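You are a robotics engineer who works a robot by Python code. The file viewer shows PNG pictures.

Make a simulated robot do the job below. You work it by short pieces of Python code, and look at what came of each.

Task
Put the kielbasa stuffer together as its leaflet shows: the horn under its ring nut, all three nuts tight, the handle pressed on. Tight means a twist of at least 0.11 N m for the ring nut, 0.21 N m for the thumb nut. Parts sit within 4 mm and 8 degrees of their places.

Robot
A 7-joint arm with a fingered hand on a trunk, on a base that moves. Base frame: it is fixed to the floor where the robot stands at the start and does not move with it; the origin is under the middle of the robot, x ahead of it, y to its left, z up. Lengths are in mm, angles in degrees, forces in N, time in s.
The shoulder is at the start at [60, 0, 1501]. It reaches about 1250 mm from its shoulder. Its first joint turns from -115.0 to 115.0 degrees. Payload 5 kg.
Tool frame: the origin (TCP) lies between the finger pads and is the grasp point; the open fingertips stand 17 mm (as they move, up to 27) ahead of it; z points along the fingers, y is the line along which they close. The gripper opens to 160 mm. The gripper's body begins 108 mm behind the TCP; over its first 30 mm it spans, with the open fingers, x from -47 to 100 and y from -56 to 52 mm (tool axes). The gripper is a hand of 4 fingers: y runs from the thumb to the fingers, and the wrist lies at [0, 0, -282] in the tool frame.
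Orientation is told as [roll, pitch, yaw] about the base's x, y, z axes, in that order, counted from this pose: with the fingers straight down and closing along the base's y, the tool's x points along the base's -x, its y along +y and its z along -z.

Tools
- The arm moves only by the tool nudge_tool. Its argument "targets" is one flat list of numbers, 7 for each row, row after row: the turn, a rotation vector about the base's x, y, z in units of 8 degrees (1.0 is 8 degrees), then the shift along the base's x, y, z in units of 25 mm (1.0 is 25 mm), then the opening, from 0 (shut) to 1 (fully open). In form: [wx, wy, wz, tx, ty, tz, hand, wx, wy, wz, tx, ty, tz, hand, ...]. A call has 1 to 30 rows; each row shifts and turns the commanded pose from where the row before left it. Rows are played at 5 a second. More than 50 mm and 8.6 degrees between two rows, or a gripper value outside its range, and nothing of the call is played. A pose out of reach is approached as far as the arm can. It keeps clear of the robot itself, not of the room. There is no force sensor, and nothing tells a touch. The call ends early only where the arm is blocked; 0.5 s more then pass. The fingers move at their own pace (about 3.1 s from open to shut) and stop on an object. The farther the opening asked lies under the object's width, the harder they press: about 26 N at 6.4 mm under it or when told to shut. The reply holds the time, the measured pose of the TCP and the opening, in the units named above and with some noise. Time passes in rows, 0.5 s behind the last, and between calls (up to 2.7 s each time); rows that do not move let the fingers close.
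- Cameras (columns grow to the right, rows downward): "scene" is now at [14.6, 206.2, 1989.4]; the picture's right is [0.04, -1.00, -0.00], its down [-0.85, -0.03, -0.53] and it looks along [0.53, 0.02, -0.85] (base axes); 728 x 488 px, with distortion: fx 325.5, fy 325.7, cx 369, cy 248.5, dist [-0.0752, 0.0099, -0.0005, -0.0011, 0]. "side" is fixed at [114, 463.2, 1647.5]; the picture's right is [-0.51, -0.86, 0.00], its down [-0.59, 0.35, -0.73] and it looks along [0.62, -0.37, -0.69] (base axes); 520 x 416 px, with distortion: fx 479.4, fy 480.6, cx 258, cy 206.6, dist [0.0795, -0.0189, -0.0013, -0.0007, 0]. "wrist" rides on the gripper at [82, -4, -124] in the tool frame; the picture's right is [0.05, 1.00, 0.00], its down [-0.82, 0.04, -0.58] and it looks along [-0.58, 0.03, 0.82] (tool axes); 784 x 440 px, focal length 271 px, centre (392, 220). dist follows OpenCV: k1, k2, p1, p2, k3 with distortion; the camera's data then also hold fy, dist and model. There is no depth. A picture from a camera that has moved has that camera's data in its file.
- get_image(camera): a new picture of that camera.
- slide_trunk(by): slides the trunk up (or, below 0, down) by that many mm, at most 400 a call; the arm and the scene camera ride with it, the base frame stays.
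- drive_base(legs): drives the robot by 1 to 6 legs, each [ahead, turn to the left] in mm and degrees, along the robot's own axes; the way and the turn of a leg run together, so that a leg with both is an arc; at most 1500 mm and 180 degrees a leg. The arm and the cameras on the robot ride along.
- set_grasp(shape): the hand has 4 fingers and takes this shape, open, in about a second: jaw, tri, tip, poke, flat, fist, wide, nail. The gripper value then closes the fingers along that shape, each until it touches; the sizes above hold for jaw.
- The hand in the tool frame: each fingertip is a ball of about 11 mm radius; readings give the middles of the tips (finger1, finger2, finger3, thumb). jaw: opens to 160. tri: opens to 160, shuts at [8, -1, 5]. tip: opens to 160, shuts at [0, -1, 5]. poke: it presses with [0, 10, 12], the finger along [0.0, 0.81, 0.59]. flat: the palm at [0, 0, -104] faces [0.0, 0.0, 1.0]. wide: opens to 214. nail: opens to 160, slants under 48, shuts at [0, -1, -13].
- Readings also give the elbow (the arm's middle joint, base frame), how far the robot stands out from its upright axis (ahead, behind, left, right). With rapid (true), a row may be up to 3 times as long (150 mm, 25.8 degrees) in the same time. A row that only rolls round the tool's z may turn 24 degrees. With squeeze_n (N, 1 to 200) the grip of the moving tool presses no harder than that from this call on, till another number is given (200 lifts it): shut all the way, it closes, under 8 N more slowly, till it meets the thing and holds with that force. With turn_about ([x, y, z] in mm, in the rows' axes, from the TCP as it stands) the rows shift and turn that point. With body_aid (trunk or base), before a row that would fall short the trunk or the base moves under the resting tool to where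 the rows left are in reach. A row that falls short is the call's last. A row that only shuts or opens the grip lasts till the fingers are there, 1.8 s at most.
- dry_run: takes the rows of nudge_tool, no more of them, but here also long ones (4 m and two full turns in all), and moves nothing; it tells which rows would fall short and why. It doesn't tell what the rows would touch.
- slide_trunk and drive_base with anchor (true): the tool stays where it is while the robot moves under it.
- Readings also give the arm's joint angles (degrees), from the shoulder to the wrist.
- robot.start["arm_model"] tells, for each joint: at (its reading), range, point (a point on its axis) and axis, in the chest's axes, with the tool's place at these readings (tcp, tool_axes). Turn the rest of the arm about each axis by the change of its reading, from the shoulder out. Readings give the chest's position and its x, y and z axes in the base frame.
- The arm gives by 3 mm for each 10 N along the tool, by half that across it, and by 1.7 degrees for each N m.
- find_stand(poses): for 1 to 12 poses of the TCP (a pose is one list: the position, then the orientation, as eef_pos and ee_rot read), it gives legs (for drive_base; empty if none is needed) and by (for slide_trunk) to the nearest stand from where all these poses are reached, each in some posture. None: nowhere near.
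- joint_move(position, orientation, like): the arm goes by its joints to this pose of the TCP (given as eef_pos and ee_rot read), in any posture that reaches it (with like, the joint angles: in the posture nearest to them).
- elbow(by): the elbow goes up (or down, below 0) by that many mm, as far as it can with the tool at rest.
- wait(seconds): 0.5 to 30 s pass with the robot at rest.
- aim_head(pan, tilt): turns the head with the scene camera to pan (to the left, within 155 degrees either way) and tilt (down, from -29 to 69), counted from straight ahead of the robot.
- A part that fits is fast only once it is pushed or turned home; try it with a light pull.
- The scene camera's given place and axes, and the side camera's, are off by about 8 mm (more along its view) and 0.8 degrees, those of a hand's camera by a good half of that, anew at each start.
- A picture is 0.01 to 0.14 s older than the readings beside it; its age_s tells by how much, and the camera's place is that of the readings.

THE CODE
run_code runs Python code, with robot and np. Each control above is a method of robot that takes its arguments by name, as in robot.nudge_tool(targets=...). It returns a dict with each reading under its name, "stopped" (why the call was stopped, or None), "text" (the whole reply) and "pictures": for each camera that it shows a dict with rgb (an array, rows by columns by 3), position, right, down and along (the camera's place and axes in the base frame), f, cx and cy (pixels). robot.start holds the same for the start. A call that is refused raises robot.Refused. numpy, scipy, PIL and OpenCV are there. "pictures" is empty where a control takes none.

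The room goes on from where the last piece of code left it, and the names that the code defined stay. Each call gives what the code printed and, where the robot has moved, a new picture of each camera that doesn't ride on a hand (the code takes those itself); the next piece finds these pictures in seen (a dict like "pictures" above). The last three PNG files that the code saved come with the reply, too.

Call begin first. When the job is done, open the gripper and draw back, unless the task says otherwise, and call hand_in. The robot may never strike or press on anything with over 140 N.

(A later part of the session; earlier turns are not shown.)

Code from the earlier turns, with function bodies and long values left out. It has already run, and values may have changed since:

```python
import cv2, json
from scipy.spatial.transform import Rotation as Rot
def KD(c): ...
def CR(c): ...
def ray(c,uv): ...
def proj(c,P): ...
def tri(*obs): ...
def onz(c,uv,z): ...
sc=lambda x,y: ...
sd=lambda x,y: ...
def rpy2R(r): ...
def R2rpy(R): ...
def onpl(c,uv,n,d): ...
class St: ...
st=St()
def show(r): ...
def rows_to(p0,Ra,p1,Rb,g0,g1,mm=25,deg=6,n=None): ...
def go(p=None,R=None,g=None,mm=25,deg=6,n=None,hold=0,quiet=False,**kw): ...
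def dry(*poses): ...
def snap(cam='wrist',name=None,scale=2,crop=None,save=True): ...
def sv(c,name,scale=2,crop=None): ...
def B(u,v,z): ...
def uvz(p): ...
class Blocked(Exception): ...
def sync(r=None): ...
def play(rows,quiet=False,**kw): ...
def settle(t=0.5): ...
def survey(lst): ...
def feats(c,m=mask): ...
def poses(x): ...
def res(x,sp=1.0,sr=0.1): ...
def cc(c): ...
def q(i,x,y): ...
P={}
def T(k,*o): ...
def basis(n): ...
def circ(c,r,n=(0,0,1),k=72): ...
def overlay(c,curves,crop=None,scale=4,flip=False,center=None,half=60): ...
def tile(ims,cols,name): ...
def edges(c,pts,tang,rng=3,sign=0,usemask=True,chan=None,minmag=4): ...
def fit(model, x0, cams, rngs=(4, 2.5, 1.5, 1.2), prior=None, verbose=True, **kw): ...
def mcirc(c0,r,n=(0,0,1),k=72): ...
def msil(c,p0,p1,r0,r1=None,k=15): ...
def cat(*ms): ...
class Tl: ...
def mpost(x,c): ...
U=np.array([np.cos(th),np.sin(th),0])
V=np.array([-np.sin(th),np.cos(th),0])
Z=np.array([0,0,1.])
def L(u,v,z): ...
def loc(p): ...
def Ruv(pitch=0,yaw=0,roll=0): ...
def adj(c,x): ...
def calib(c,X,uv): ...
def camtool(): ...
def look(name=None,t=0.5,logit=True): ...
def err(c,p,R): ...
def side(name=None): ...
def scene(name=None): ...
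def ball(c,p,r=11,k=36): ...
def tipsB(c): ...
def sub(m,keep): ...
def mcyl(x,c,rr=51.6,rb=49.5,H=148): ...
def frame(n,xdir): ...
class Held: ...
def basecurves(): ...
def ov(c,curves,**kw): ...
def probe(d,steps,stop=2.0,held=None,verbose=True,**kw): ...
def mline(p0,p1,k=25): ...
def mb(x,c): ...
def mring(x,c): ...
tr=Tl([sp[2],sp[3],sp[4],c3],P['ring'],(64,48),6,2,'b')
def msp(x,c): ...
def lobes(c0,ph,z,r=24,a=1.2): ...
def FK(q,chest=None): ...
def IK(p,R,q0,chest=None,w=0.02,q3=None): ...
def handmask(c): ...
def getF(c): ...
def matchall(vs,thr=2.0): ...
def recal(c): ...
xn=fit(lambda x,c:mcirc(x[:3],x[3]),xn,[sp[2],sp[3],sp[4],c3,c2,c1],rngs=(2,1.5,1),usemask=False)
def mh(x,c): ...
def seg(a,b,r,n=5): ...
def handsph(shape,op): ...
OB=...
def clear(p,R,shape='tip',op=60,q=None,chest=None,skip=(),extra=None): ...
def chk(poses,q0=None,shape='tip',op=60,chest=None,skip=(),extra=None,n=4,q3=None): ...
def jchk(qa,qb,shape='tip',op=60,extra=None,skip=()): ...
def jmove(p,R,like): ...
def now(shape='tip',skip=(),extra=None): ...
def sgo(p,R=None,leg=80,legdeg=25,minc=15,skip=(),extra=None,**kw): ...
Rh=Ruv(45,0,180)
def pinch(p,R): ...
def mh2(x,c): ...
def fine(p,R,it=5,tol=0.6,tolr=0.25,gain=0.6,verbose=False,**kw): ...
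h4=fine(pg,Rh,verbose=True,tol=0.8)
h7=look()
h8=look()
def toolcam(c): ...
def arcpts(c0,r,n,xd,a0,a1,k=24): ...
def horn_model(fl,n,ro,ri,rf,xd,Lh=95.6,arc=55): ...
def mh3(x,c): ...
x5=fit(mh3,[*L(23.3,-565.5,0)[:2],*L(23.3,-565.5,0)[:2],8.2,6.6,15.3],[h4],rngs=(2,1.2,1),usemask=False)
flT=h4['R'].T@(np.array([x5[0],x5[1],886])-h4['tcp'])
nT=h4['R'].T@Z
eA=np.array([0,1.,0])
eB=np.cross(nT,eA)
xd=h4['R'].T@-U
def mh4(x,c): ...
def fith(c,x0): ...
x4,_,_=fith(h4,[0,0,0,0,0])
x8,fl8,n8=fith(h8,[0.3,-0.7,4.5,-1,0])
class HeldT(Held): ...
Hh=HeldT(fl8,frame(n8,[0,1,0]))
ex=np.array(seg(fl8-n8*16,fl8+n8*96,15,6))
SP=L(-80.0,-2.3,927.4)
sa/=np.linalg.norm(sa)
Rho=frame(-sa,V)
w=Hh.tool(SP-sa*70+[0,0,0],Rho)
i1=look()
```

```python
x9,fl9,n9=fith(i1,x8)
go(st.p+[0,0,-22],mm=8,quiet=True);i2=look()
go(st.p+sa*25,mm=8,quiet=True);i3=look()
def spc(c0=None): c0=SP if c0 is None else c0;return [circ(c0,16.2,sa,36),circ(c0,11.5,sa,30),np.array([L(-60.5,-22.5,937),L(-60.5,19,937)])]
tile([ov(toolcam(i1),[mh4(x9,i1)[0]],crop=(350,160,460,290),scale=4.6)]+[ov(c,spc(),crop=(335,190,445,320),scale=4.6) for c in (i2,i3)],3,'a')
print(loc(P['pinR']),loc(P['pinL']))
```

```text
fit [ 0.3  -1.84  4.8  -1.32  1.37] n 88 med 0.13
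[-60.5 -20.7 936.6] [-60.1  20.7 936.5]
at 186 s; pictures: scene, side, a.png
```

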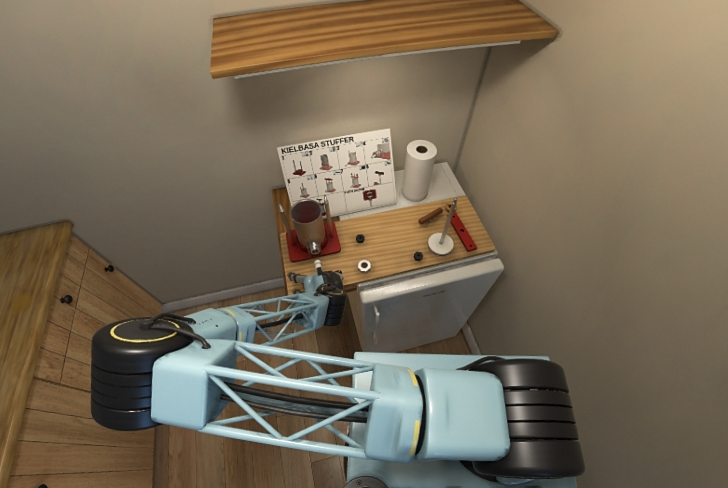

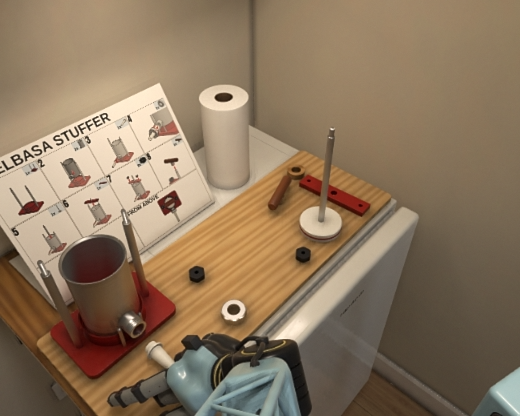

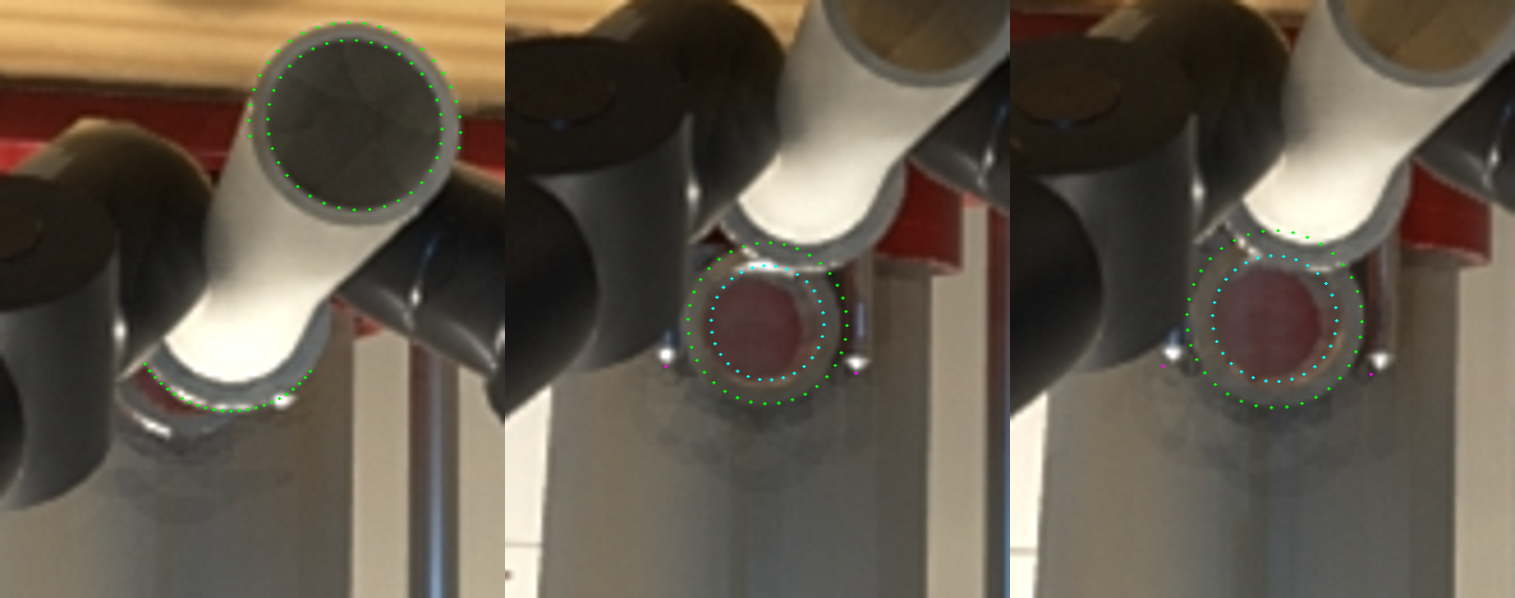

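```python
xs_=[fith(c,x9) for c in (h7,h8,i1,i2,i3)]
xm=np.mean([x[0] for x in xs_[1:]],0);print(xm)
def hpose(x):
    fl=flT+eA*x[0]+eB*x[1]+nT*x[4];n=nT*95.6+eA*(x[2]-x[0])+eB*(x[3]-x[1]);return fl,n/np.linalg.norm(n)
flm,nm=hpose(xm);Hh=HeldT(flm,frame(nm,[0,1,0]))
def msp2(x,c): return cat(arcpts(L(-80,x[0],x[1]),16.2,sa,Z,-120,120,30))
for c in (i2,i3): fit(msp2,[-2.3,927.4],[c],rngs=(2,1),usemask=False,minmag=1.5)
w=Hh.tool(SP-sa*45,Rho);go(*w,mm=8,quiet=True)
w=Hh.tool(SP-sa*26,Rho);go(st.p+sa*19,mm=5,quiet=True);i4=fine(*w,verbose=True)
def horncur(c,Hh):
    p,R=Hh.at(c);n=R[:,2];return [circ(p,15.4,n,30),circ(p-n*16,10,n,24)]
def views3(c,curves,center,name='a'):
    Ds=side();Sc=scene()
    tile([ov(Ds,curves,center=center,half=32,scale=8),ov(Sc,curves,center=center,half=22,scale=11.6),ov(c,[],center=center,half=64,scale=4)],3,name)
views3(i4,horncur(i4,Hh)+spc()[:1],SP-sa*15)
```

```text
fit [ 0.45 -1.48  4.9  -0.77  1.36] n 88 med 0.07
fit [ 1.06 -0.96  4.91 -0.72  1.23] n 88 med 0.09
fit [ 0.3  -1.84  4.8  -1.32  1.37] n 88 med 0.13
fit [ 0.36 -1.83  4.59 -1.19  1.07] n 89 med 0.18
fit [ 0.31 -1.78  4.59 -1.13  0.89] n 89 med 0.17
[ 0.5 -1.6  4.7 -1.1  1.1]
fit [ -3.52 927.72] n 30 med 0.08
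fit [ -1.79 927.18] n 29 med 0.14
[-0.8 -2.4 -1. ] [ 0.   0.3 -0.1]
[-1.5 -1.1 -0.1] [ 0.1 -0.2 -0.2]
[ 0.3 -0.7  0.7] [-0.  -0.2 -0.2]
[ 0.9  0.5 -0.4] [0.  0.4 0.3]
[-0.8 -0.3  0.8] [ 0.1 -0.1 -0.2]
[ 0.6  0.2 -1.5] [ 0.2 -0.2 -0.2]
fine 5 [-153.32   -4.89  930.22] err [ 0.62  0.18 -1.46] [ 0.17 -0.2  -0.18]
at 194 s; pictures: scene, side, a.png
```

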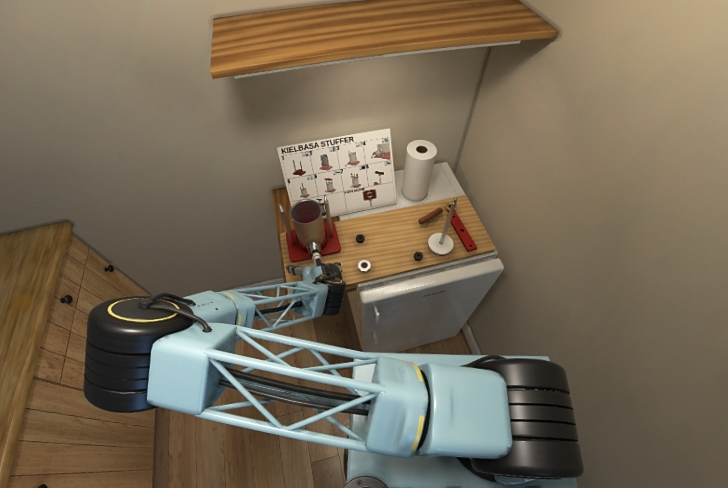

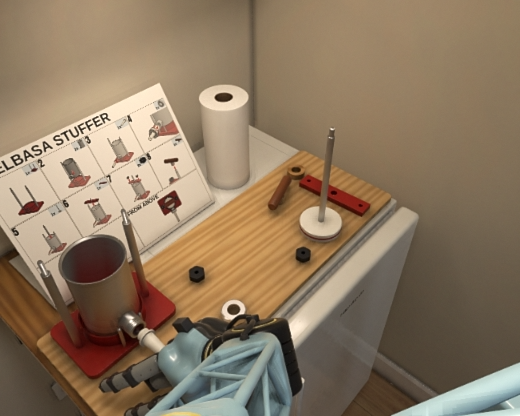

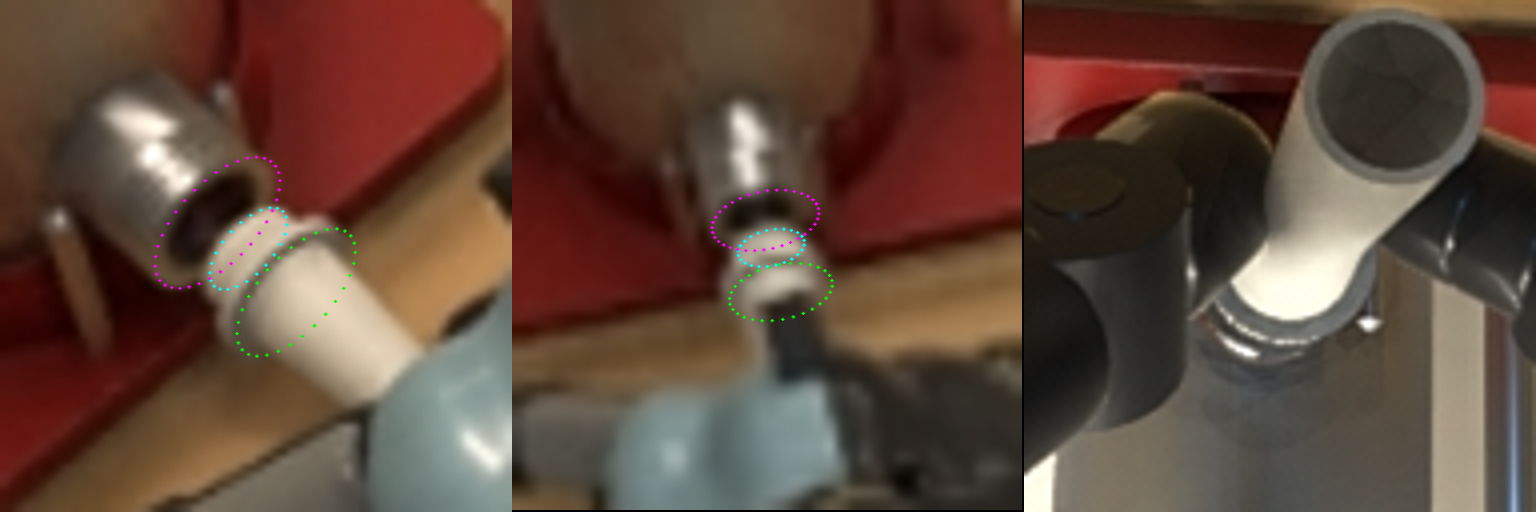

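```python
def track(c0,c1,pts,win=21):
    g0=cv2.cvtColor(c0['rgb'],cv2.COLOR_RGB2GRAY);g1=cv2.cvtColor(c1['rgb'],cv2.COLOR_RGB2GRAY)
    g1=np.clip(g1*(g0.mean()/g1.mean()),0,255).astype(np.uint8)
    p=np.array(pts,np.float32).reshape(-1,1,2);q_,s_,e=cv2.calcOpticalFlowPyrLK(g0,g1,p,None,winSize=(win,win),maxLevel=2);return (q_-p).reshape(-1,2)
tp=[proj(i4,P['pinL'])[0],proj(i4,P['postL'])[0],proj(i4,P['nutA'])[0]]
for k,d in enumerate([0,0,0,-1,0,0,-1,1,1]):
    go(st.p+V*d,quiet=True);e1=np.array(st.last['eef_pos']);c=look()
    with np.printoptions(precision=2): print(d,loc(st.p),loc(c['tcp']),loc(e1),loc(st.last['eef_pos']),track(i4,c,tp).ravel())
```

```text
0 [-153.92   -7.04  928.82] [-153.32   -4.89  930.22] [-153.99   -4.9   929.5 ] [-153.99   -4.9   929.5 ] [-0.05  0.03  0.02  0.11 -0.06  0.05]
0 [-153.92   -7.04  928.82] [-153.32   -4.89  930.22] [-153.99   -4.9   929.5 ] [-153.99   -4.9   929.5 ] [-0.05  0.04  0.01  0.05 -0.09  0.05]
0 [-153.92   -7.04  928.82] [-153.32   -4.89  930.22] [-153.99   -4.9   929.5 ] [-153.99   -4.9   929.5 ] [-0.07  0.03  0.03  0.1  -0.08  0.05]
-1 [-153.92   -8.04  928.82] [-152.81   -5.14  929.41] [-152.57   -6.79  929.7 ] [-152.64   -6.67  929.7 ] [ 0.76 -0.05  1.23  1.12  0.17  0.1 ]
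0 [-153.92   -8.04  928.82] [-152.81   -5.14  929.41] [-152.64   -6.67  929.7 ] [-152.64   -6.67  929.7 ] [ 0.69 -0.12  1.17  1.08  0.19  0.08]
0 [-153.92   -8.04  928.82] [-152.81   -5.15  929.41] [-152.64   -6.67  929.7 ] [-152.64   -6.67  929.7 ] [ 0.74 -0.08  1.19  1.07  0.22  0.08]
-1 [-153.92   -9.04  928.82] [-154.45   -8.16  929.09] [-151.91   -6.68  928.8 ] [-152.04   -6.74  928.8 ] [1.1  0.22 2.07 0.76 1.65 0.55]
1 [-153.92   -8.04  928.82] [-153.15   -7.18  928.14] [-154.27   -6.17  929.3 ] [-154.2   -6.3  929.3] [0.46 0.57 1.22 0.96 1.15 1.04]
1 [-153.92   -7.04  928.82] [-154.98   -4.49  928.87] [-152.85   -4.93  929.1 ] [-152.92   -4.81  929.  ] [-0.24  0.42 -0.12  0.88 -1.08  0.27]
at 202 s; pictures: scene, side
```

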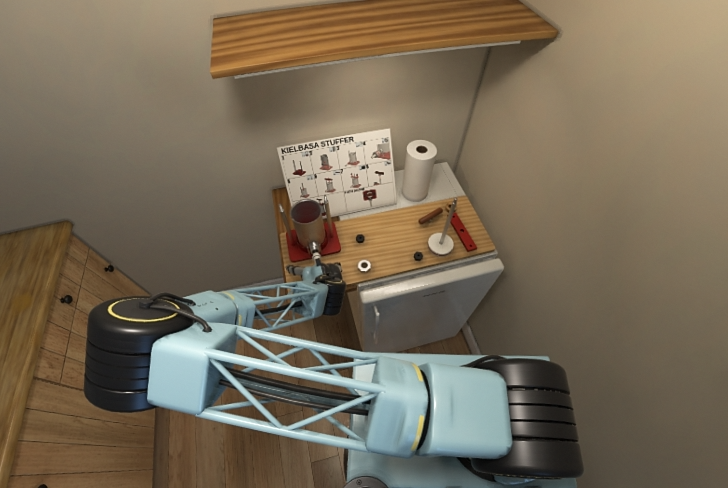

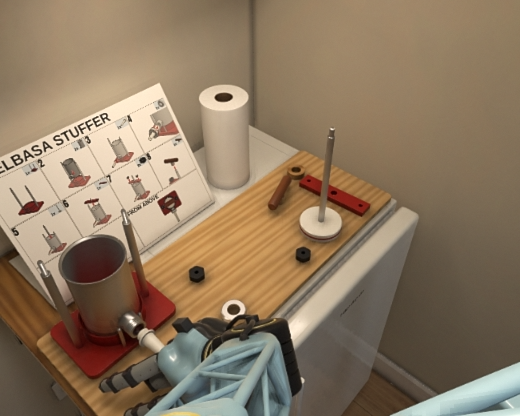

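```python
_look=look;hist=[]
def look(name=None,t=0.5,logit=True):
    c=_look(name,t,logit);r=st.last
    pm=(c['tcp']+np.array(r['eef_pos']))/2;Rm=Rot.from_matrix([c['R'],c['R'],rpy2R(r['ee_rot'])]).mean().as_matrix()
    # move the camera with the fused pose
    dR=Rm@c['R'].T;c['position']=pm+dR@(c['position']-c['tcp'])
    for k in('right','down','along'): c[k]=dR@c[k]
    c['tcp']=pm;c['R']=Rm;c['cmd']=(st.p.copy(),st.R.copy())
    c['bp']=pm-st.p;c['bw']=Rot.from_matrix(Rm@st.R.T).as_rotvec(degrees=True);hist.append(c);return c
def bias(k=4):
    hs=hist[-k:];return np.mean([h['bp'] for h in hs],0),np.mean([h['bw'] for h in hs],0)
def fine(p,R,n=3,**kw):
    b=[]
    for i in range(n):
        c=look();b.append(np.r_[c['bp'],c['bw']]);m=np.mean(b,0)
        go(np.array(p)-m[:3],Rot.from_rotvec(-m[3:],degrees=True).as_matrix()@R,quiet=True,**kw)
    c=look();e,w=err(c,p,R)
    with np.printoptions(precision=2): print('fine',loc(c['tcp']),'err',np.array([e@U,e@V,e[2]]),w,'bias',np.array([m[:3]@U,m[:3]@V,m[2]]),m[3:])
    return c
go(st.p+V*0.3-Z*0.3,quiet=True);b0=U*0.6+V*2+Z*0.4
xh_=xm.copy()
for s_ in [6,4,3,3,3,3,2,2,2]:
    go(st.p+sa*s_,mm=2,quiet=True);c=look();lag=-(c['bp']-b0)
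    xh_=fit(mh4,xh_,[toolcam(c)],rngs=(2,1.5,1),usemask=False,prior=[9,9,9,9,2],verbose=False)
    with np.printoptions(precision=2): print('flange',loc(Hh.at(c)[0]),'lag',np.array([lag@U,lag@V,lag[2]]),xh_,c['open'])
    if lag@U>2.2 or np.abs(xh_[2:4]-xm[2:4]).max()>2.5: break
i5=c;views3(i5,[],SP-sa*15)
```

```text
flange [-100.37   -1.99  927.64] lag [-0.26 -0.51 -0.26] [ 0.24 -1.81  4.47 -1.37  1.6 ] 12.7
flange [-96.63  -1.94 927.02] lag [-0.01 -0.5   0.38] [ 0.22 -1.8   4.46 -1.39  1.68] 12.7
flange [-92.97  -1.04 927.57] lag [-0.67 -1.4  -0.18] [-0.01 -1.98  4.67 -1.13  1.8 ] 12.7
flange [-89.78  -1.87 927.49] lag [-0.86 -0.51 -0.1 ] [ 0.16 -2.3   4.62 -0.84  1.7 ] 12.7
flange [-87.48  -1.78 927.13] lag [-0.16 -0.52  0.29] [-0.46 -2.92  4.6  -0.97  1.89] 12.7
flange [-85.27  -0.7  927.28] lag [ 0.63 -1.6   0.07] [-0.03 -2.46  4.89 -0.65  1.72] 12.7
flange [-83.4   -2.3  927.82] lag [ 0.76 -0.01 -0.44] [ 0.76 -1.82  4.87 -0.75  1.67] 12.8
flange [-83.2   -1.66 927.6 ] lag [ 2.56 -0.57 -0.21] [ 0.75 -1.86  5.01 -0.76  2.03] 12.8
at 212 s; pictures: scene, side, a.png
```

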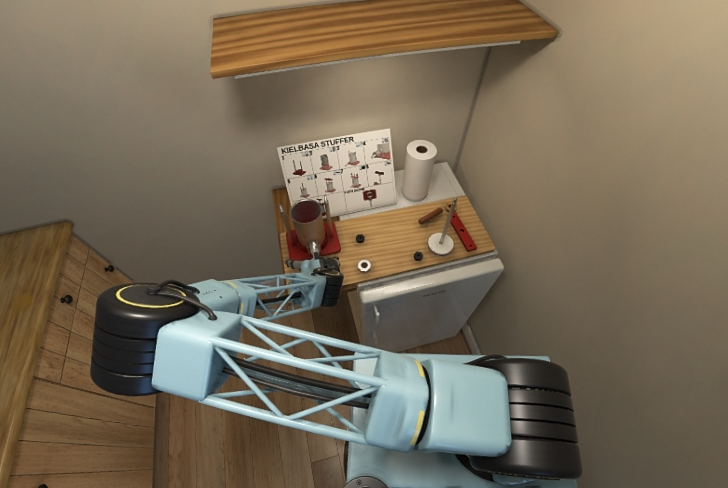

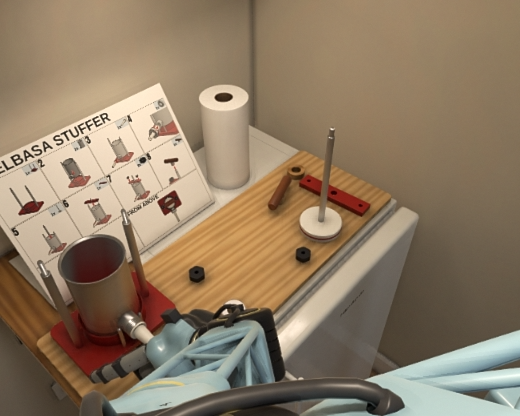

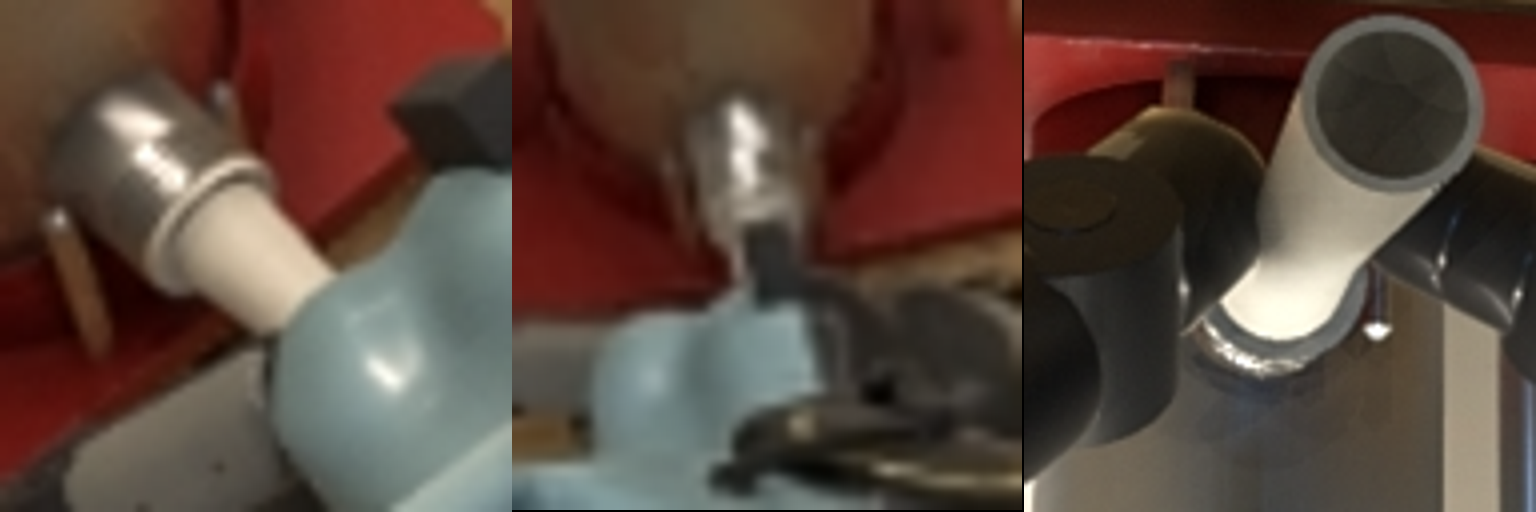

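```python
go(st.p+sa*1.5,quiet=True);c=look();lag=-(c['bp']-b0);print(loc(Hh.at(c)[0]),lag@U)
go(st.p-sa*3.2,mm=1.6,quiet=True);c=look();lag=-(c['bp']-b0);print(loc(Hh.at(c)[0]),lag@U)
go(g=0.14,hold=1,quiet=True);go(g=0.3,hold=1,quiet=True);j1=look()
go(st.p-sa*10+Z*15,mm=8,quiet=True);j2=look()
go(st.p-sa*30+Z*40,mm=10,quiet=True);j3=look()
go(st.p+V*-70+U*20,mm=15,quiet=True);j4=look()
hcur=lambda fl,n:[circ(fl,15.4,n,30),circ(fl+n*95.6,8.4,n,30)]
tile([ov(c,hcur(SP-sa*3.3,-sa),center=SP-sa*55,half=(80,64),scale=4.5) for c in (j1,j2,j3,j4)],2,'a')
Tl([side()],SP-sa*40,50,10,1,'b');
```

```text
[-83.2  -1.3 927.5] 4.102524892593646
[-83.5  -1.4 927.5] 1.1633839704315465
at 223 s; pictures: scene, side, a.png, b.png
```

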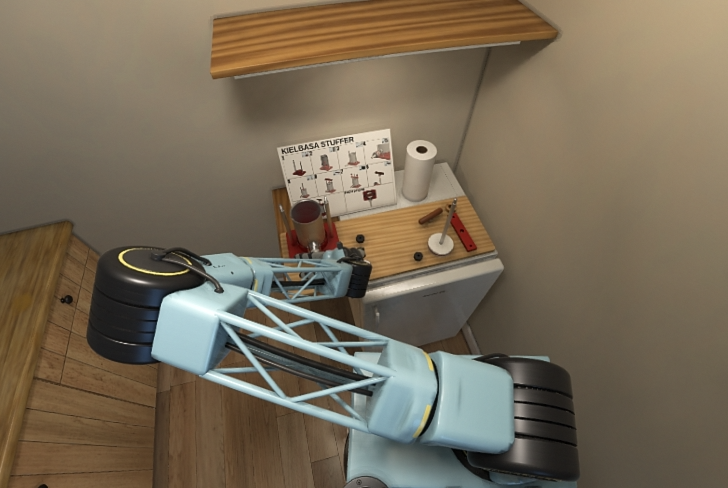

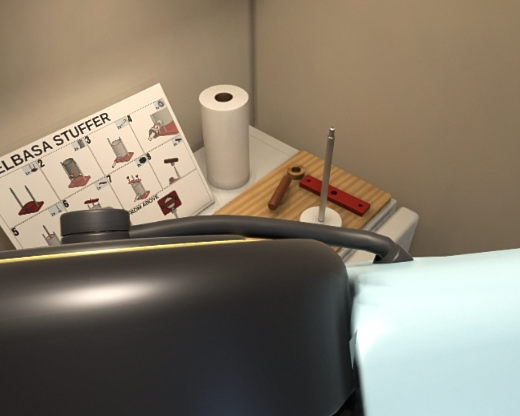

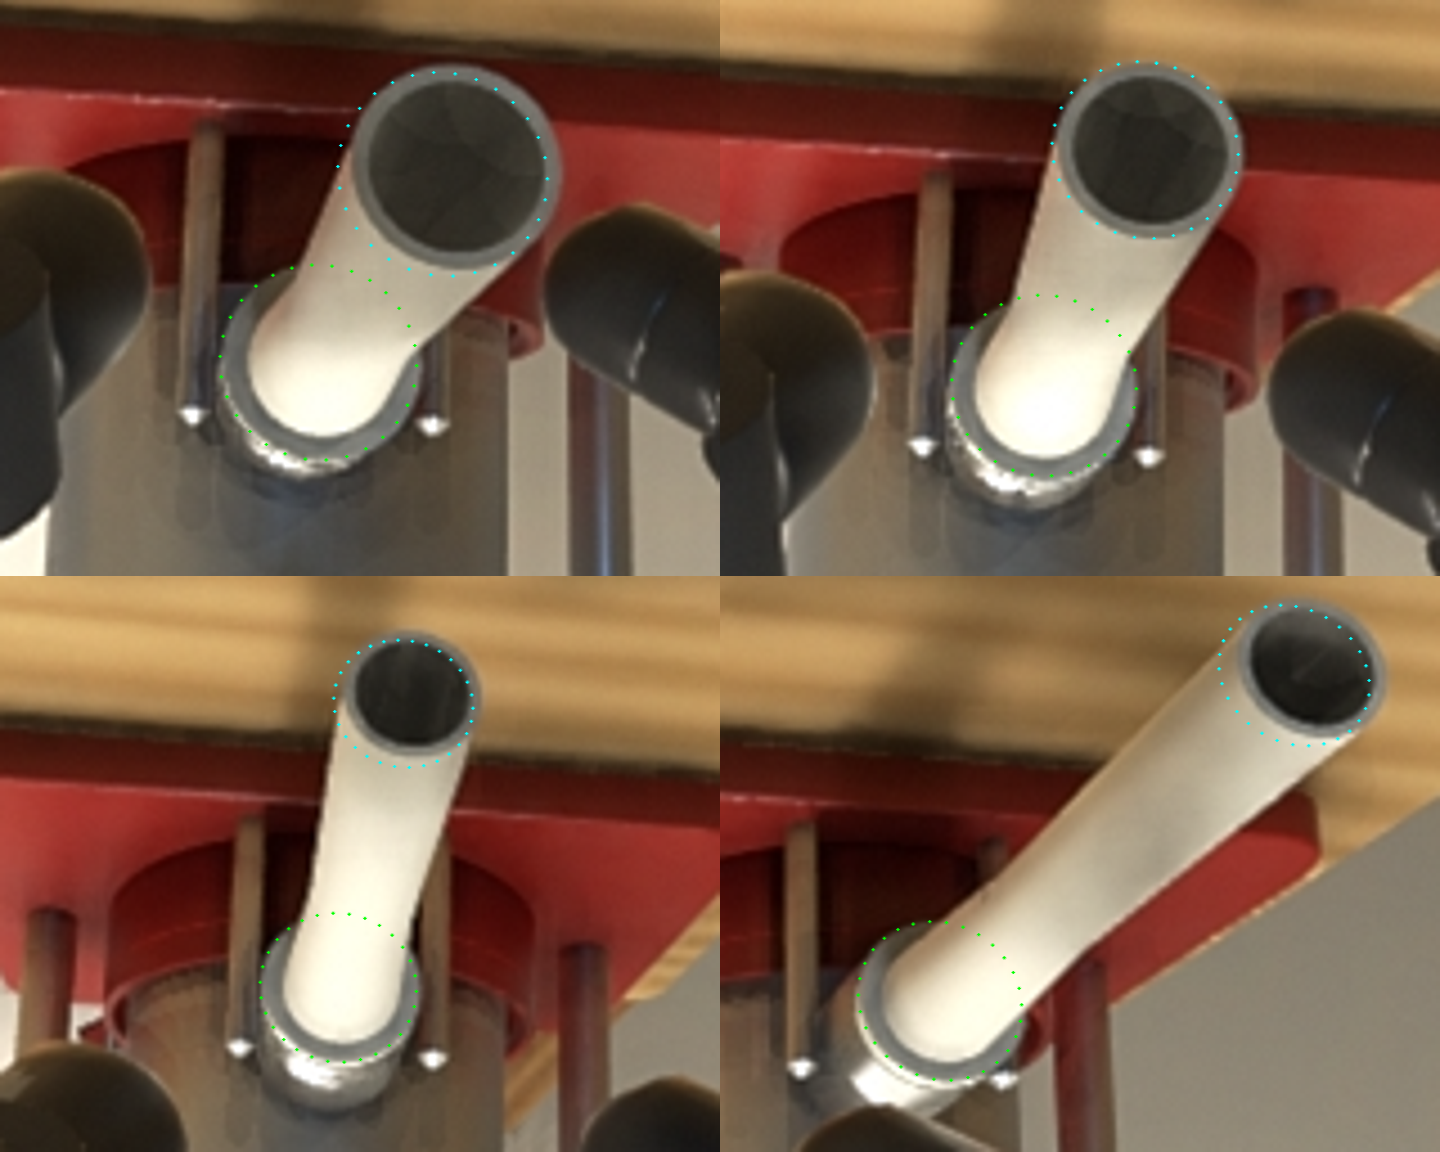

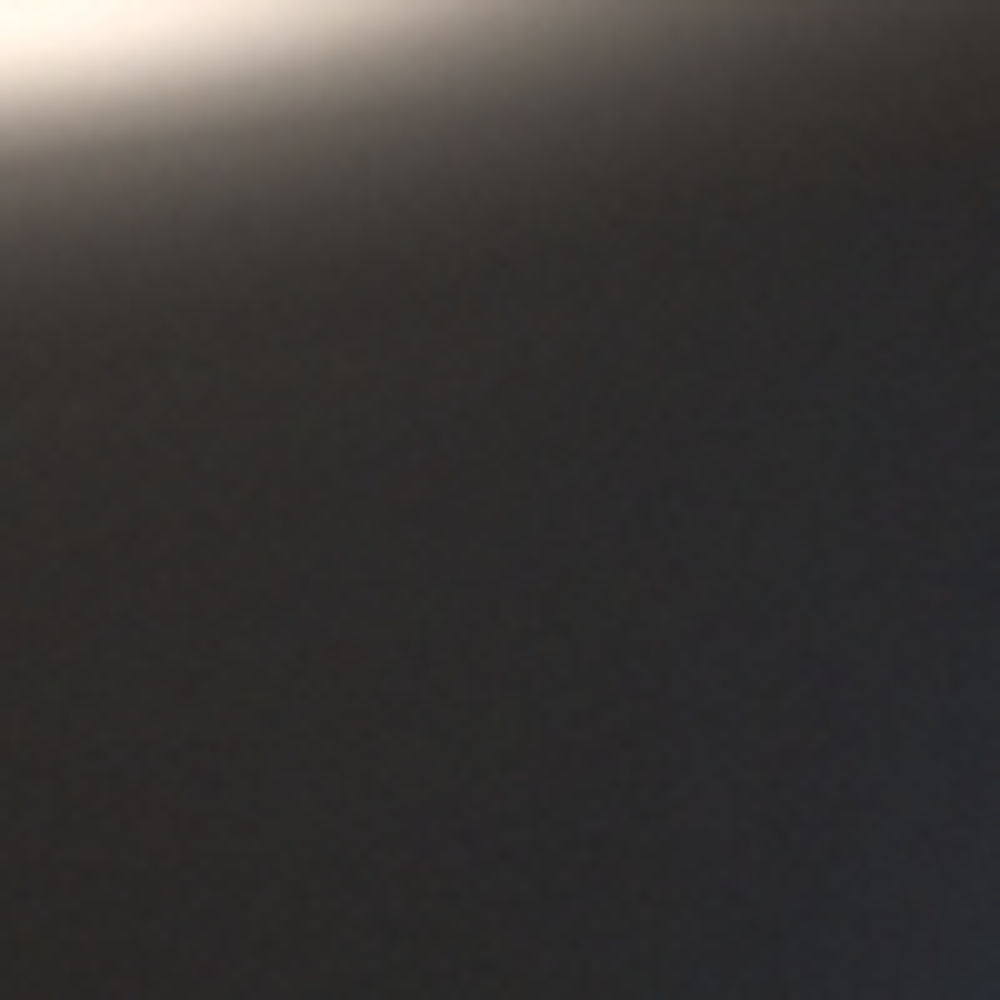

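```python
def mhs(x,c):
    fl=L(*x[:3]);n=L(-179,x[3],x[4])-fl;n/=np.linalg.norm(n);tip=fl+n*95.6
    return cat(arcpts(tip,8.3,n,Z,90,270,16),arcpts(tip,6.9,n,Z,0,345,24),arcpts(fl,15.4,n,Z,-90,90,24))
xhs=fit(mhs,[-83.3,-2,927.3,-2.6,926.5],[j1,j2,j3,j4],rngs=(3,2,1),usemask=False,minmag=2)
SC=np.array([114,463.2,1647.5])
q_=np.array(st.last['joint angles']);print(q_,st.last['elbow'],np.linalg.norm(SC-st.last['elbow']),loc(st.p))
for chz in (1400,1300):
  qq=q_.copy()
  for q3 in (-40,-30,-20,-10,0):
    qq,e=IK(st.p,st.R,qq,chest=[0,0,chz],q3=q3);el=FK(qq,[0,0,chz])[2][3];print(chz,qq,el,round(np.linalg.norm(el-SC)))
def mlobe(x,c):
    t=np.linspace(0,2*np.pi,96,endpoint=False);r=x[1]+x[2]*np.cos(8*(t-np.radians(x[0])))
    p=np.c_[xn[0]+r*np.cos(t),xn[1]+r*np.sin(t),0*t+883];tg=np.roll(p,-1,0)-np.roll(p,1,0);return p,tg/np.linalg.norm(tg,axis=1,keepdims=True)
for uv in [(462,655),(313,665),(603,785),(190,800)]:
    p=onz(*tr.ob(*uv),883)-xn[:3];print(np.degrees(np.arctan2(p@V,p@U))%45,np.linalg.norm(p[:2]))
Tl([i1,j4],xn[:3]-[0,0,8],(75,50),5,2,'a',[circ(xn[:3],21.5,k=36),circ([*xn[:2],868],23.5,k=36)]);
```

```text
fit [-84.9   -2.26 928.44  -3.01 927.3 ] n 219 med 0.23
[-81.6  72.8 -43.2 132.6  -6.6 -48.8 -27.3] [161.7, 476.1, 1522.6] 134.31943269683663 [-149.6  -77.   983.5]
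1400 [-77.9  69.2 -40.  133.4  -4.5 -49.  -33.8] [ 187.   462.1 1546.6] 125
1400 [-68.   62.7 -30.1 133.4   1.8 -48.7 -49.7] [ 253.   419.2 1595.4] 155
1400 [-57.9  58.6 -20.1 133.4   7.2 -49.5 -63.3] [ 310.1  371.3 1625.2] 218
1400 [-47.9  56.3 -10.1 133.4  11.7 -51.1 -75.3] [ 360.   320.7 1641.2] 284
1400 [-37.8  55.6  -0.1 133.4  15.4 -53.2 -86.3] [ 404.5  267.8 1646.3] 350
1300 [-74.9  51.7 -40.1 138.5  -7.2 -41.5 -44.7] [ 194.1  391.  1583.3] 126
1300 [-65.8  46.8 -30.1 138.5   0.5 -41.  -58.3] [ 239.4  346.8 1614.1] 174
1300 [-56.5  43.8 -20.1 138.5   7.1 -41.5 -70.1] [ 278.8  304.5 1632.4] 229
1300 [-47.2  42.  -10.1 138.5  12.8 -42.7 -80.4] [ 314.1  263.6 1642.2] 283
1300 [-37.8  41.5  -0.  138.5  17.7 -44.5 -89.7] [ 346.7  222.9 1645.3] 335
8.251854314190467 24.192439015490983
0.2176350840768464 24.32576644949088
3.231312078653687 24.325561266026945
1.1644264544020473 24.248461973356033
at 223 s; pictures: a.png
```

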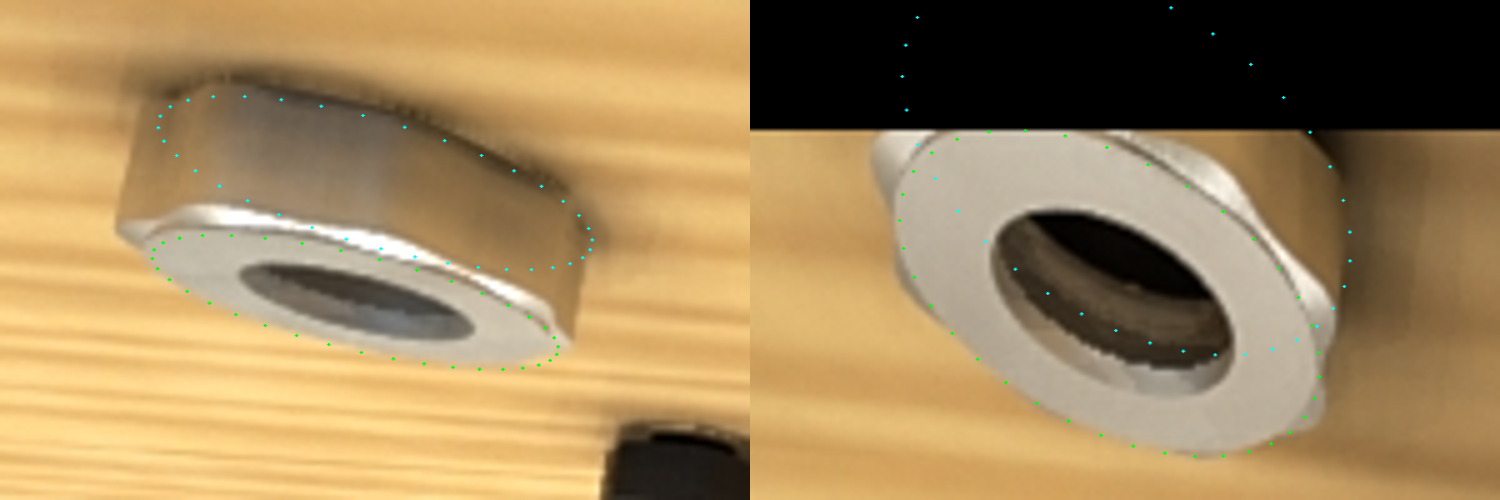

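```python
OB['hornin']=((-130,-2,900),(-130,-2,938),50)
go(L(-130,-130,983),quiet=True,mm=15);print(st.last['elbow'],np.linalg.norm(SC-st.last['elbow']))
go(L(-90,-230,990),quiet=True,mm=15);print(st.last['elbow'],np.linalg.norm(SC-st.last['elbow']),now())
Rn=Ruv(30,25.5,180)
pT=L(-110,-220,1050);qT,e=IK(pT,Rn,np.array([-10,50,0,120,0,-30,90.]),q3=0);print(qT,e)
jchk(st.last['joint angles'],qT)
qa=np.array(st.last['joint angles']);print([round(np.linalg.norm(FK(qa+(qT-qa)*t)[2][3]-SC)) for t in np.linspace(0,1,6)])
```

```text
[212.7, 466.5, 1508.1] 170.83600323116912
[305.5, 426.6, 1498.0] 245.6869145884656 [(57, 'hornin'), (70, 'cyl'), (72, 'postR')]
[-11.3  43.    0.1 127.5 -42.7 -22.2 103. ] 0.017726185469906272
[ -88.3 -227.8  992.8] [-366.3  102.4 1497. ] [(58, 'hornin'), (69, 'cyl'), (71, 'postR')]
[-110.  -240.7  965.9] [-337.7   57.1 1529.1] [(72, 'hornin'), (72, 'postR'), (73, 'board')]
[-127.5 -243.   949.1] [-316.5    8.8 1561.1] [(49, 'board'), (59, 'fridge'), (87, 'postR')]
[-138.7 -238.3  942.8] [-303.4  -41.3 1592.8] [(39, 'board'), (49, 'fridge'), (90, 'postR')]
[-143.1 -230.3  947. ] [-298.5  -91.7 1624.1] [(44, 'board'), (54, 'fridge'), (110, 'postR')]
[-141.  -222.1  960.9] [-301.7 -141.1 1654.8] [(61, 'board'), (71, 'fridge'), (140, 'postR')]
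[-133.7 -216.5  983.6] [-312.8 -188.1 1684.6] [(88, 'board'), (98, 'fridge'), (134, 'rod')]
[-122.7 -215.5 1013.8] [-331.2 -231.4 1713.5] [(116, 'rod'), (125, 'board'), (135, 'fridge')]
[-110. -220. 1050.] [-356.1 -269.6 1741.1] [(99, 'rod'), (149, 'postR'), (151, 'handle')]
[248, 290, 346, 404, 460, 508]
at 226 s; pictures: scene, side
```

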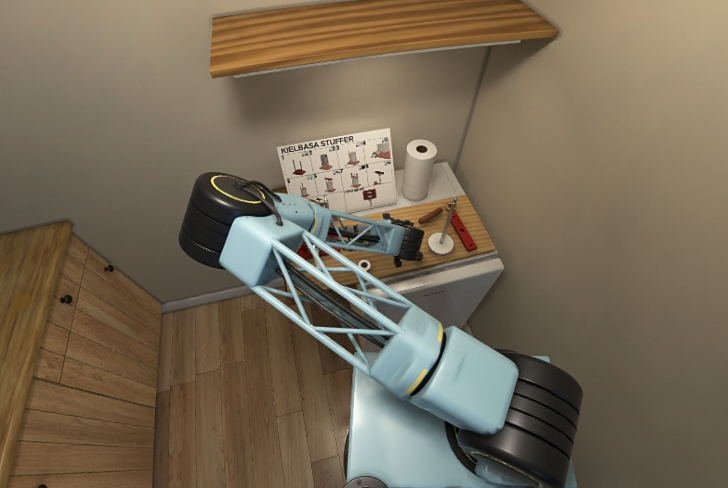

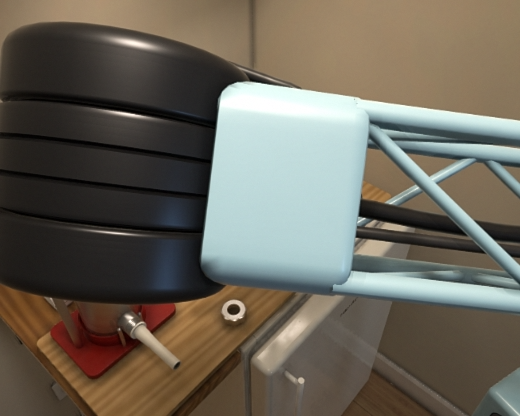

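```python
go(L(-90,-250,1060),quiet=True,mm=15);print(np.linalg.norm(SC-st.last['elbow']))
pT=L(-110,-220,1080);qT,e=IK(pT,Rn,qT,q3=0)
jmove(pT,Rn,qT)
NC=np.array([xn[0],xn[1],0])
PIN=np.array([0,0.3,5])
pg=pinch(NC+Z*880,Rn);print(loc(pg))
go(g=0.40,quiet=True)
sgo(pg+Z*50,Rn,minc=10);k1=look()
go(pg+Z*12,mm=8,quiet=True);k2=fine(pg+Z*12,Rn);print(now())
def ringcur(c0): return [circ(c0,12.2,k=36),circ(c0,21.5,k=48)]
tile([ov(c,ringcur(xn[:3])+[ball(c,t) for t in tipsB(c)[[1,3]]],crop=(290,130,530,290),scale=3.2) for c in (k1,k2)],2,'a')
```

```text
216.81026267222683
t 232.8 pos [646.1, 191.4, 1079.2] rot [0.0, 30.2, -137.7] open 47.1 err [ 0.2 -0.1 -0.8] [ 0.1 -0.1  0. ] stop None q [-11.5, 38.7, -0.2, 128.4, -49.1, -20.1, 109.9]
[-154.1 -160.4  884.3]
[-154.8 -158.1  936.1] [-27.0, 56.8, -8.5, 128.3, -27.1, -37.3, 98.1] elbow [-289.7 -161.9 1639.6] [(52, 'board'), (60, 'hornin'), (62, 'fridge')]
fine [-154.33 -160.87  895.7 ] err [0.18 0.51 0.63] [-0.01  0.05 -0.11] bias [-0.75  0.34  0.73] [ 0.02 -0.05  0.17]
[(12, 'board'), (22, 'fridge'), (62, 'hornin')]
at 243 s; pictures: scene, side, a.png
```

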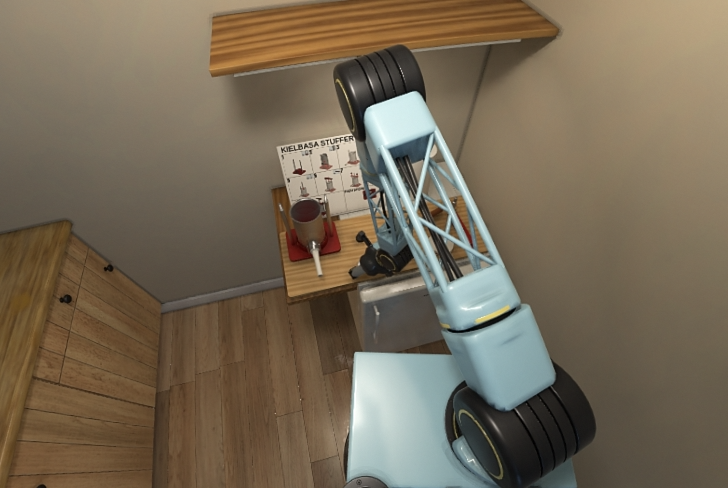

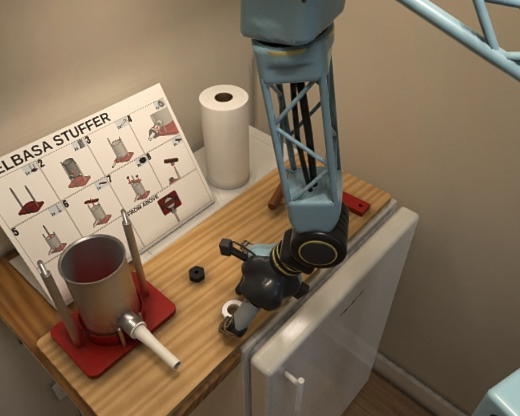

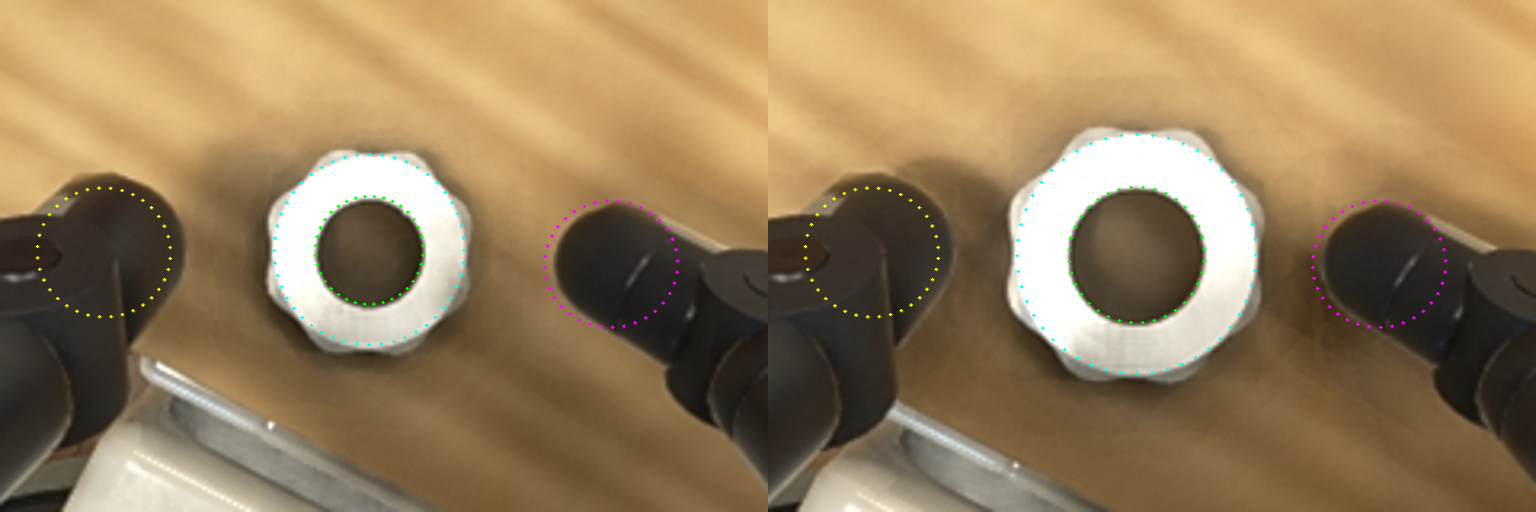

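```python
b0=bias(4)[0]
go(st.p-Z*8,mm=4,quiet=True);c=look();print(loc(c['tcp']),(c['bp']-b0))
go(st.p-Z*3.7,mm=2,quiet=True);k3=look();print(loc(k3['tcp']),(k3['bp']-b0))
go(g=0.32,quiet=True,squeeze_n=8);go(g=0.0,hold=4,quiet=True,squeeze_n=8);k4=look();print(k4['tips'][[1,3]],k4['open'],loc(k4['tcp']))
go(g=0.0,hold=2,quiet=True,squeeze_n=15)
go(st.p+Z*20,mm=5,quiet=True);k5=look();print(k5['tips'][[1,3]],k5['open'],loc(k5['tcp']))
tile([ov(c,[],crop=(330,140,490,280),scale=3.2) for c in (k3,k4,k5)],3,'a')
```

```text
[-154.4 -160.   887.2] [-0.4  0.4 -0.9]
[-154.  -160.2  885.1] [0.1 0.3 0.6]
[[  0.   30.1   6.7]
 [ -0.4 -35.1   3.6]] 43.8 [-153.8 -160.6  885.8]
[[  0.   28.8   6.7]
 [ -0.4 -35.1   3.6]] 42.6 [-153.4 -160.8  902.2]
at 251 s; pictures: scene, side, a.png
```

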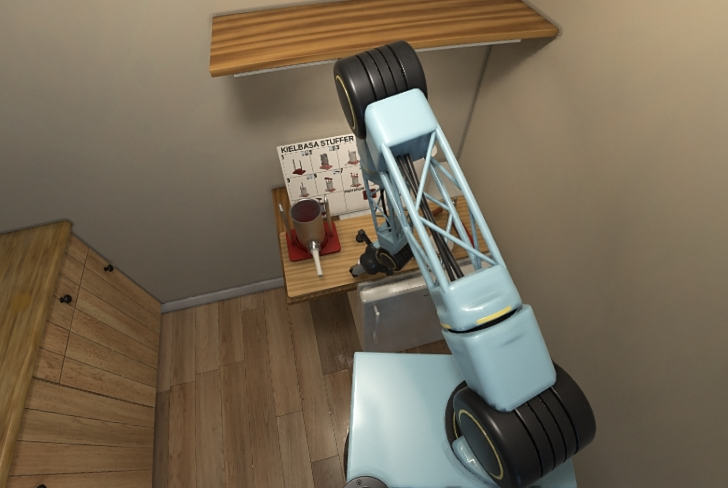

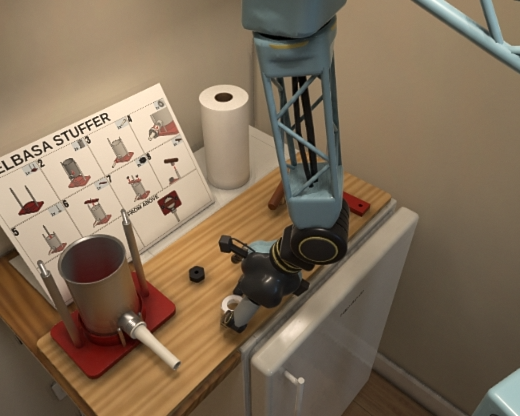

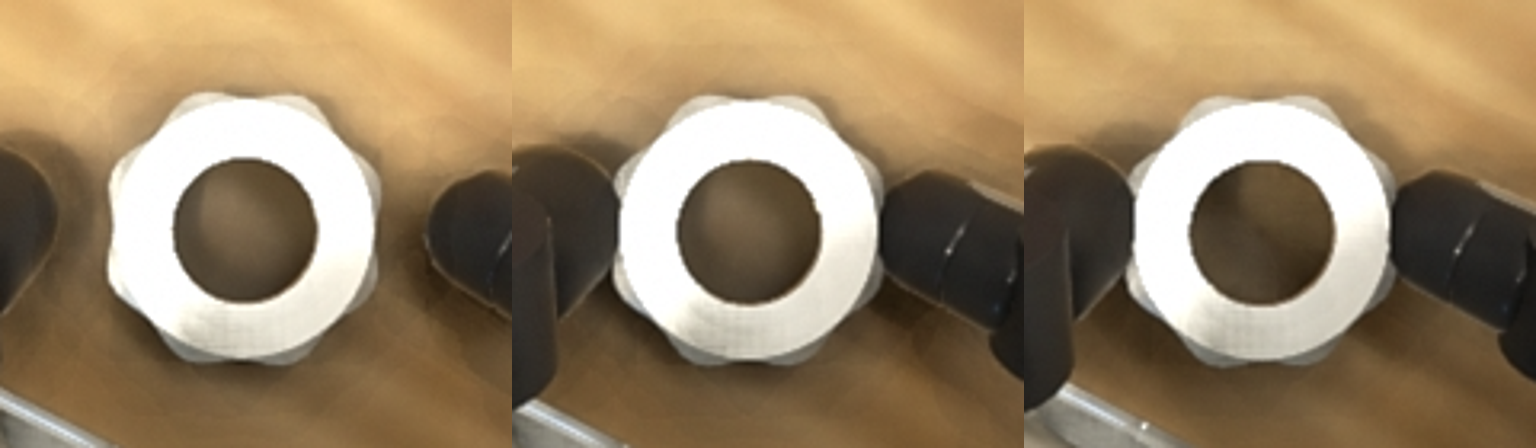

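```python
nN=k3['R'].T@Z;pN=k3['R'].T@(xn[:3]-k3['tcp']);eA=np.array([0,1.,0]);eB=np.cross(nN,eA);print(pN,nN,eB)
def mn(x,c):
    p=pN+eA*x[0]+eB*x[1]+nN*x[2];return mcirc(p,12.19,nN,48)
def fitn(c,x0=(0,0,0),verbose=True): return fit(mn,x0,[toolcam(c)],rngs=(3,1.5,1),usemask=False,verbose=verbose)
xa=fitn(k3);xb=fitn(k5,[-1,0,0])
pn=pN+eA*xb[0]+eB*xb[1]+nN*(xb[2]-xa[2]);Hn=HeldT(pn,frame(nN,[0,1,0]));print(pn)
OB['sidecam']=(tuple(loc(SC)-[0,0,30]),tuple(loc(SC)+[0,0,30]),30)
sgo(L(-110,-240,1070),Rn,minc=10)
HT=L(-179.5,-2.9,927.0);HF=L(-83.8,-2.2,927.8);sa=(HF-HT)/np.linalg.norm(HF-HT)
def Rnut(ang): return Rot.from_rotvec(sa*ang,degrees=True).as_matrix()@frame(-sa,V)
w=Hn.tool(HT-sa*45,Rnut(0));print(loc(w[0]),R2rpy(w[1]))
pT=L(-170,-200,1060);qT,e=IK(pT,w[1],np.array([-25,50,0,140,0,-70,-90.]),q3=0);print(qT,e)
jchk(st.last['joint angles'],qT)
chk([(pT,w[1]),(w[0]+Z*60,w[1]),w],qT,q3=0)
for a in(-10,20,50): chk([Hn.tool(HF-sa*4,Rnut(0)),Hn.tool(HF-sa*4,Rnut(a))],qT,q3=0,op=43,skip=('hornin',))
```

```text
[2.  0.4 1.1] [ 0.5 -0.  -0.9] [ 0.9 -0.   0.5]
fit [-0.48 -0.19  0.59] n 48 med 0.1
fit [-1.63 -0.62  0.88] n 48 med 0.07
[ 1.6 -1.2  0.6]
[-109.2 -240.  1069.8] [-10.9, 40.2, -2.1, 127.8, -51.8, -21.9, 110.9] elbow [-374.9 -272.6 1754. ] [(80, 'rod'), (158, 'towel'), (162, 'handle')]
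[-224.2   -2.   928.3] [ -0.  -60.4  17.1]
[-22.8  56.1  -0.  145.    5.  -81.4 -87.9] 0.002343050700083006
[-110.5 -239.7 1070. ] [-373.  -272.  1755.7] [(80, 'rod'), (159, 'towel'), (162, 'handle')]
[-116.3 -205.5 1060.8] [-360.1 -263.6 1743.1] [(126, 'rod'), (155, 'hornin'), (157, 'postR')]
[-120.9 -180.5 1054.8] [-347.9 -254.5 1730.2] [(134, 'hornin'), (135, 'postR'), (154, 'cyl')]
[-125.1 -164.7 1051. ] [-336.3 -244.8 1716.8] [(94, 'postR'), (124, 'hornin'), (132, 'cyl')]
[-129.8 -157.9 1048.8] [-325.5 -234.5 1703.1] [(75, 'postR'), (120, 'cyl'), (123, 'hornin')]
[-135.9 -159.3 1048.1] [-315.4 -223.6 1689. ] [(85, 'postR'), (111, 'cyl'), (134, 'board')]
[-144.4 -167.8 1049.3] [-306.2 -212.3 1674.6] [(97, 'postR'), (106, 'cyl'), (140, 'board')]
[-155.7 -181.9 1053. ] [-297.7 -200.5 1659.9] [(117, 'cyl'), (118, 'postR'), (139, 'hornin')]
[-170. -200. 1060.] [-290.1 -188.3 1644.8] [(104, 'hornin'), (128, 'cyl'), (151, 'postR')]
[-224.2   -2.   988.3] [-59.  65.   0. 136.  36. -77. -76.] e 0.0 [(57, 'hornin'), (71, 'sidecam'), (104, 'board')]
[-224.2   -2.   928.3] [-59.  73.  -0. 131.  36. -79. -74.] e 0.0 [(37, 'hornin'), (64, 'board'), (93, 'sidecam')]
[-87.5  -0.7 929.2] [-50.  70.  -0. 117.  36. -67. -97.] e 0.0 [(10, 'pinL'), (12, 'pinR'), (25, 'cyl')]
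[-87.5  -1.6 929.8] [-42.  71.   0. 120.  12. -74. -64.] e 0.0 [(10, 'pinL'), (12, 'pinR'), (25, 'cyl')]
[-87.5  -2.7 929.8] [-34.  77.   0. 119.  -7. -87. -38.] e 0.0 [(6, 'board'), (9, 'pinR'), (12, 'pinL')]
at 254 s; pictures: scene, side
```

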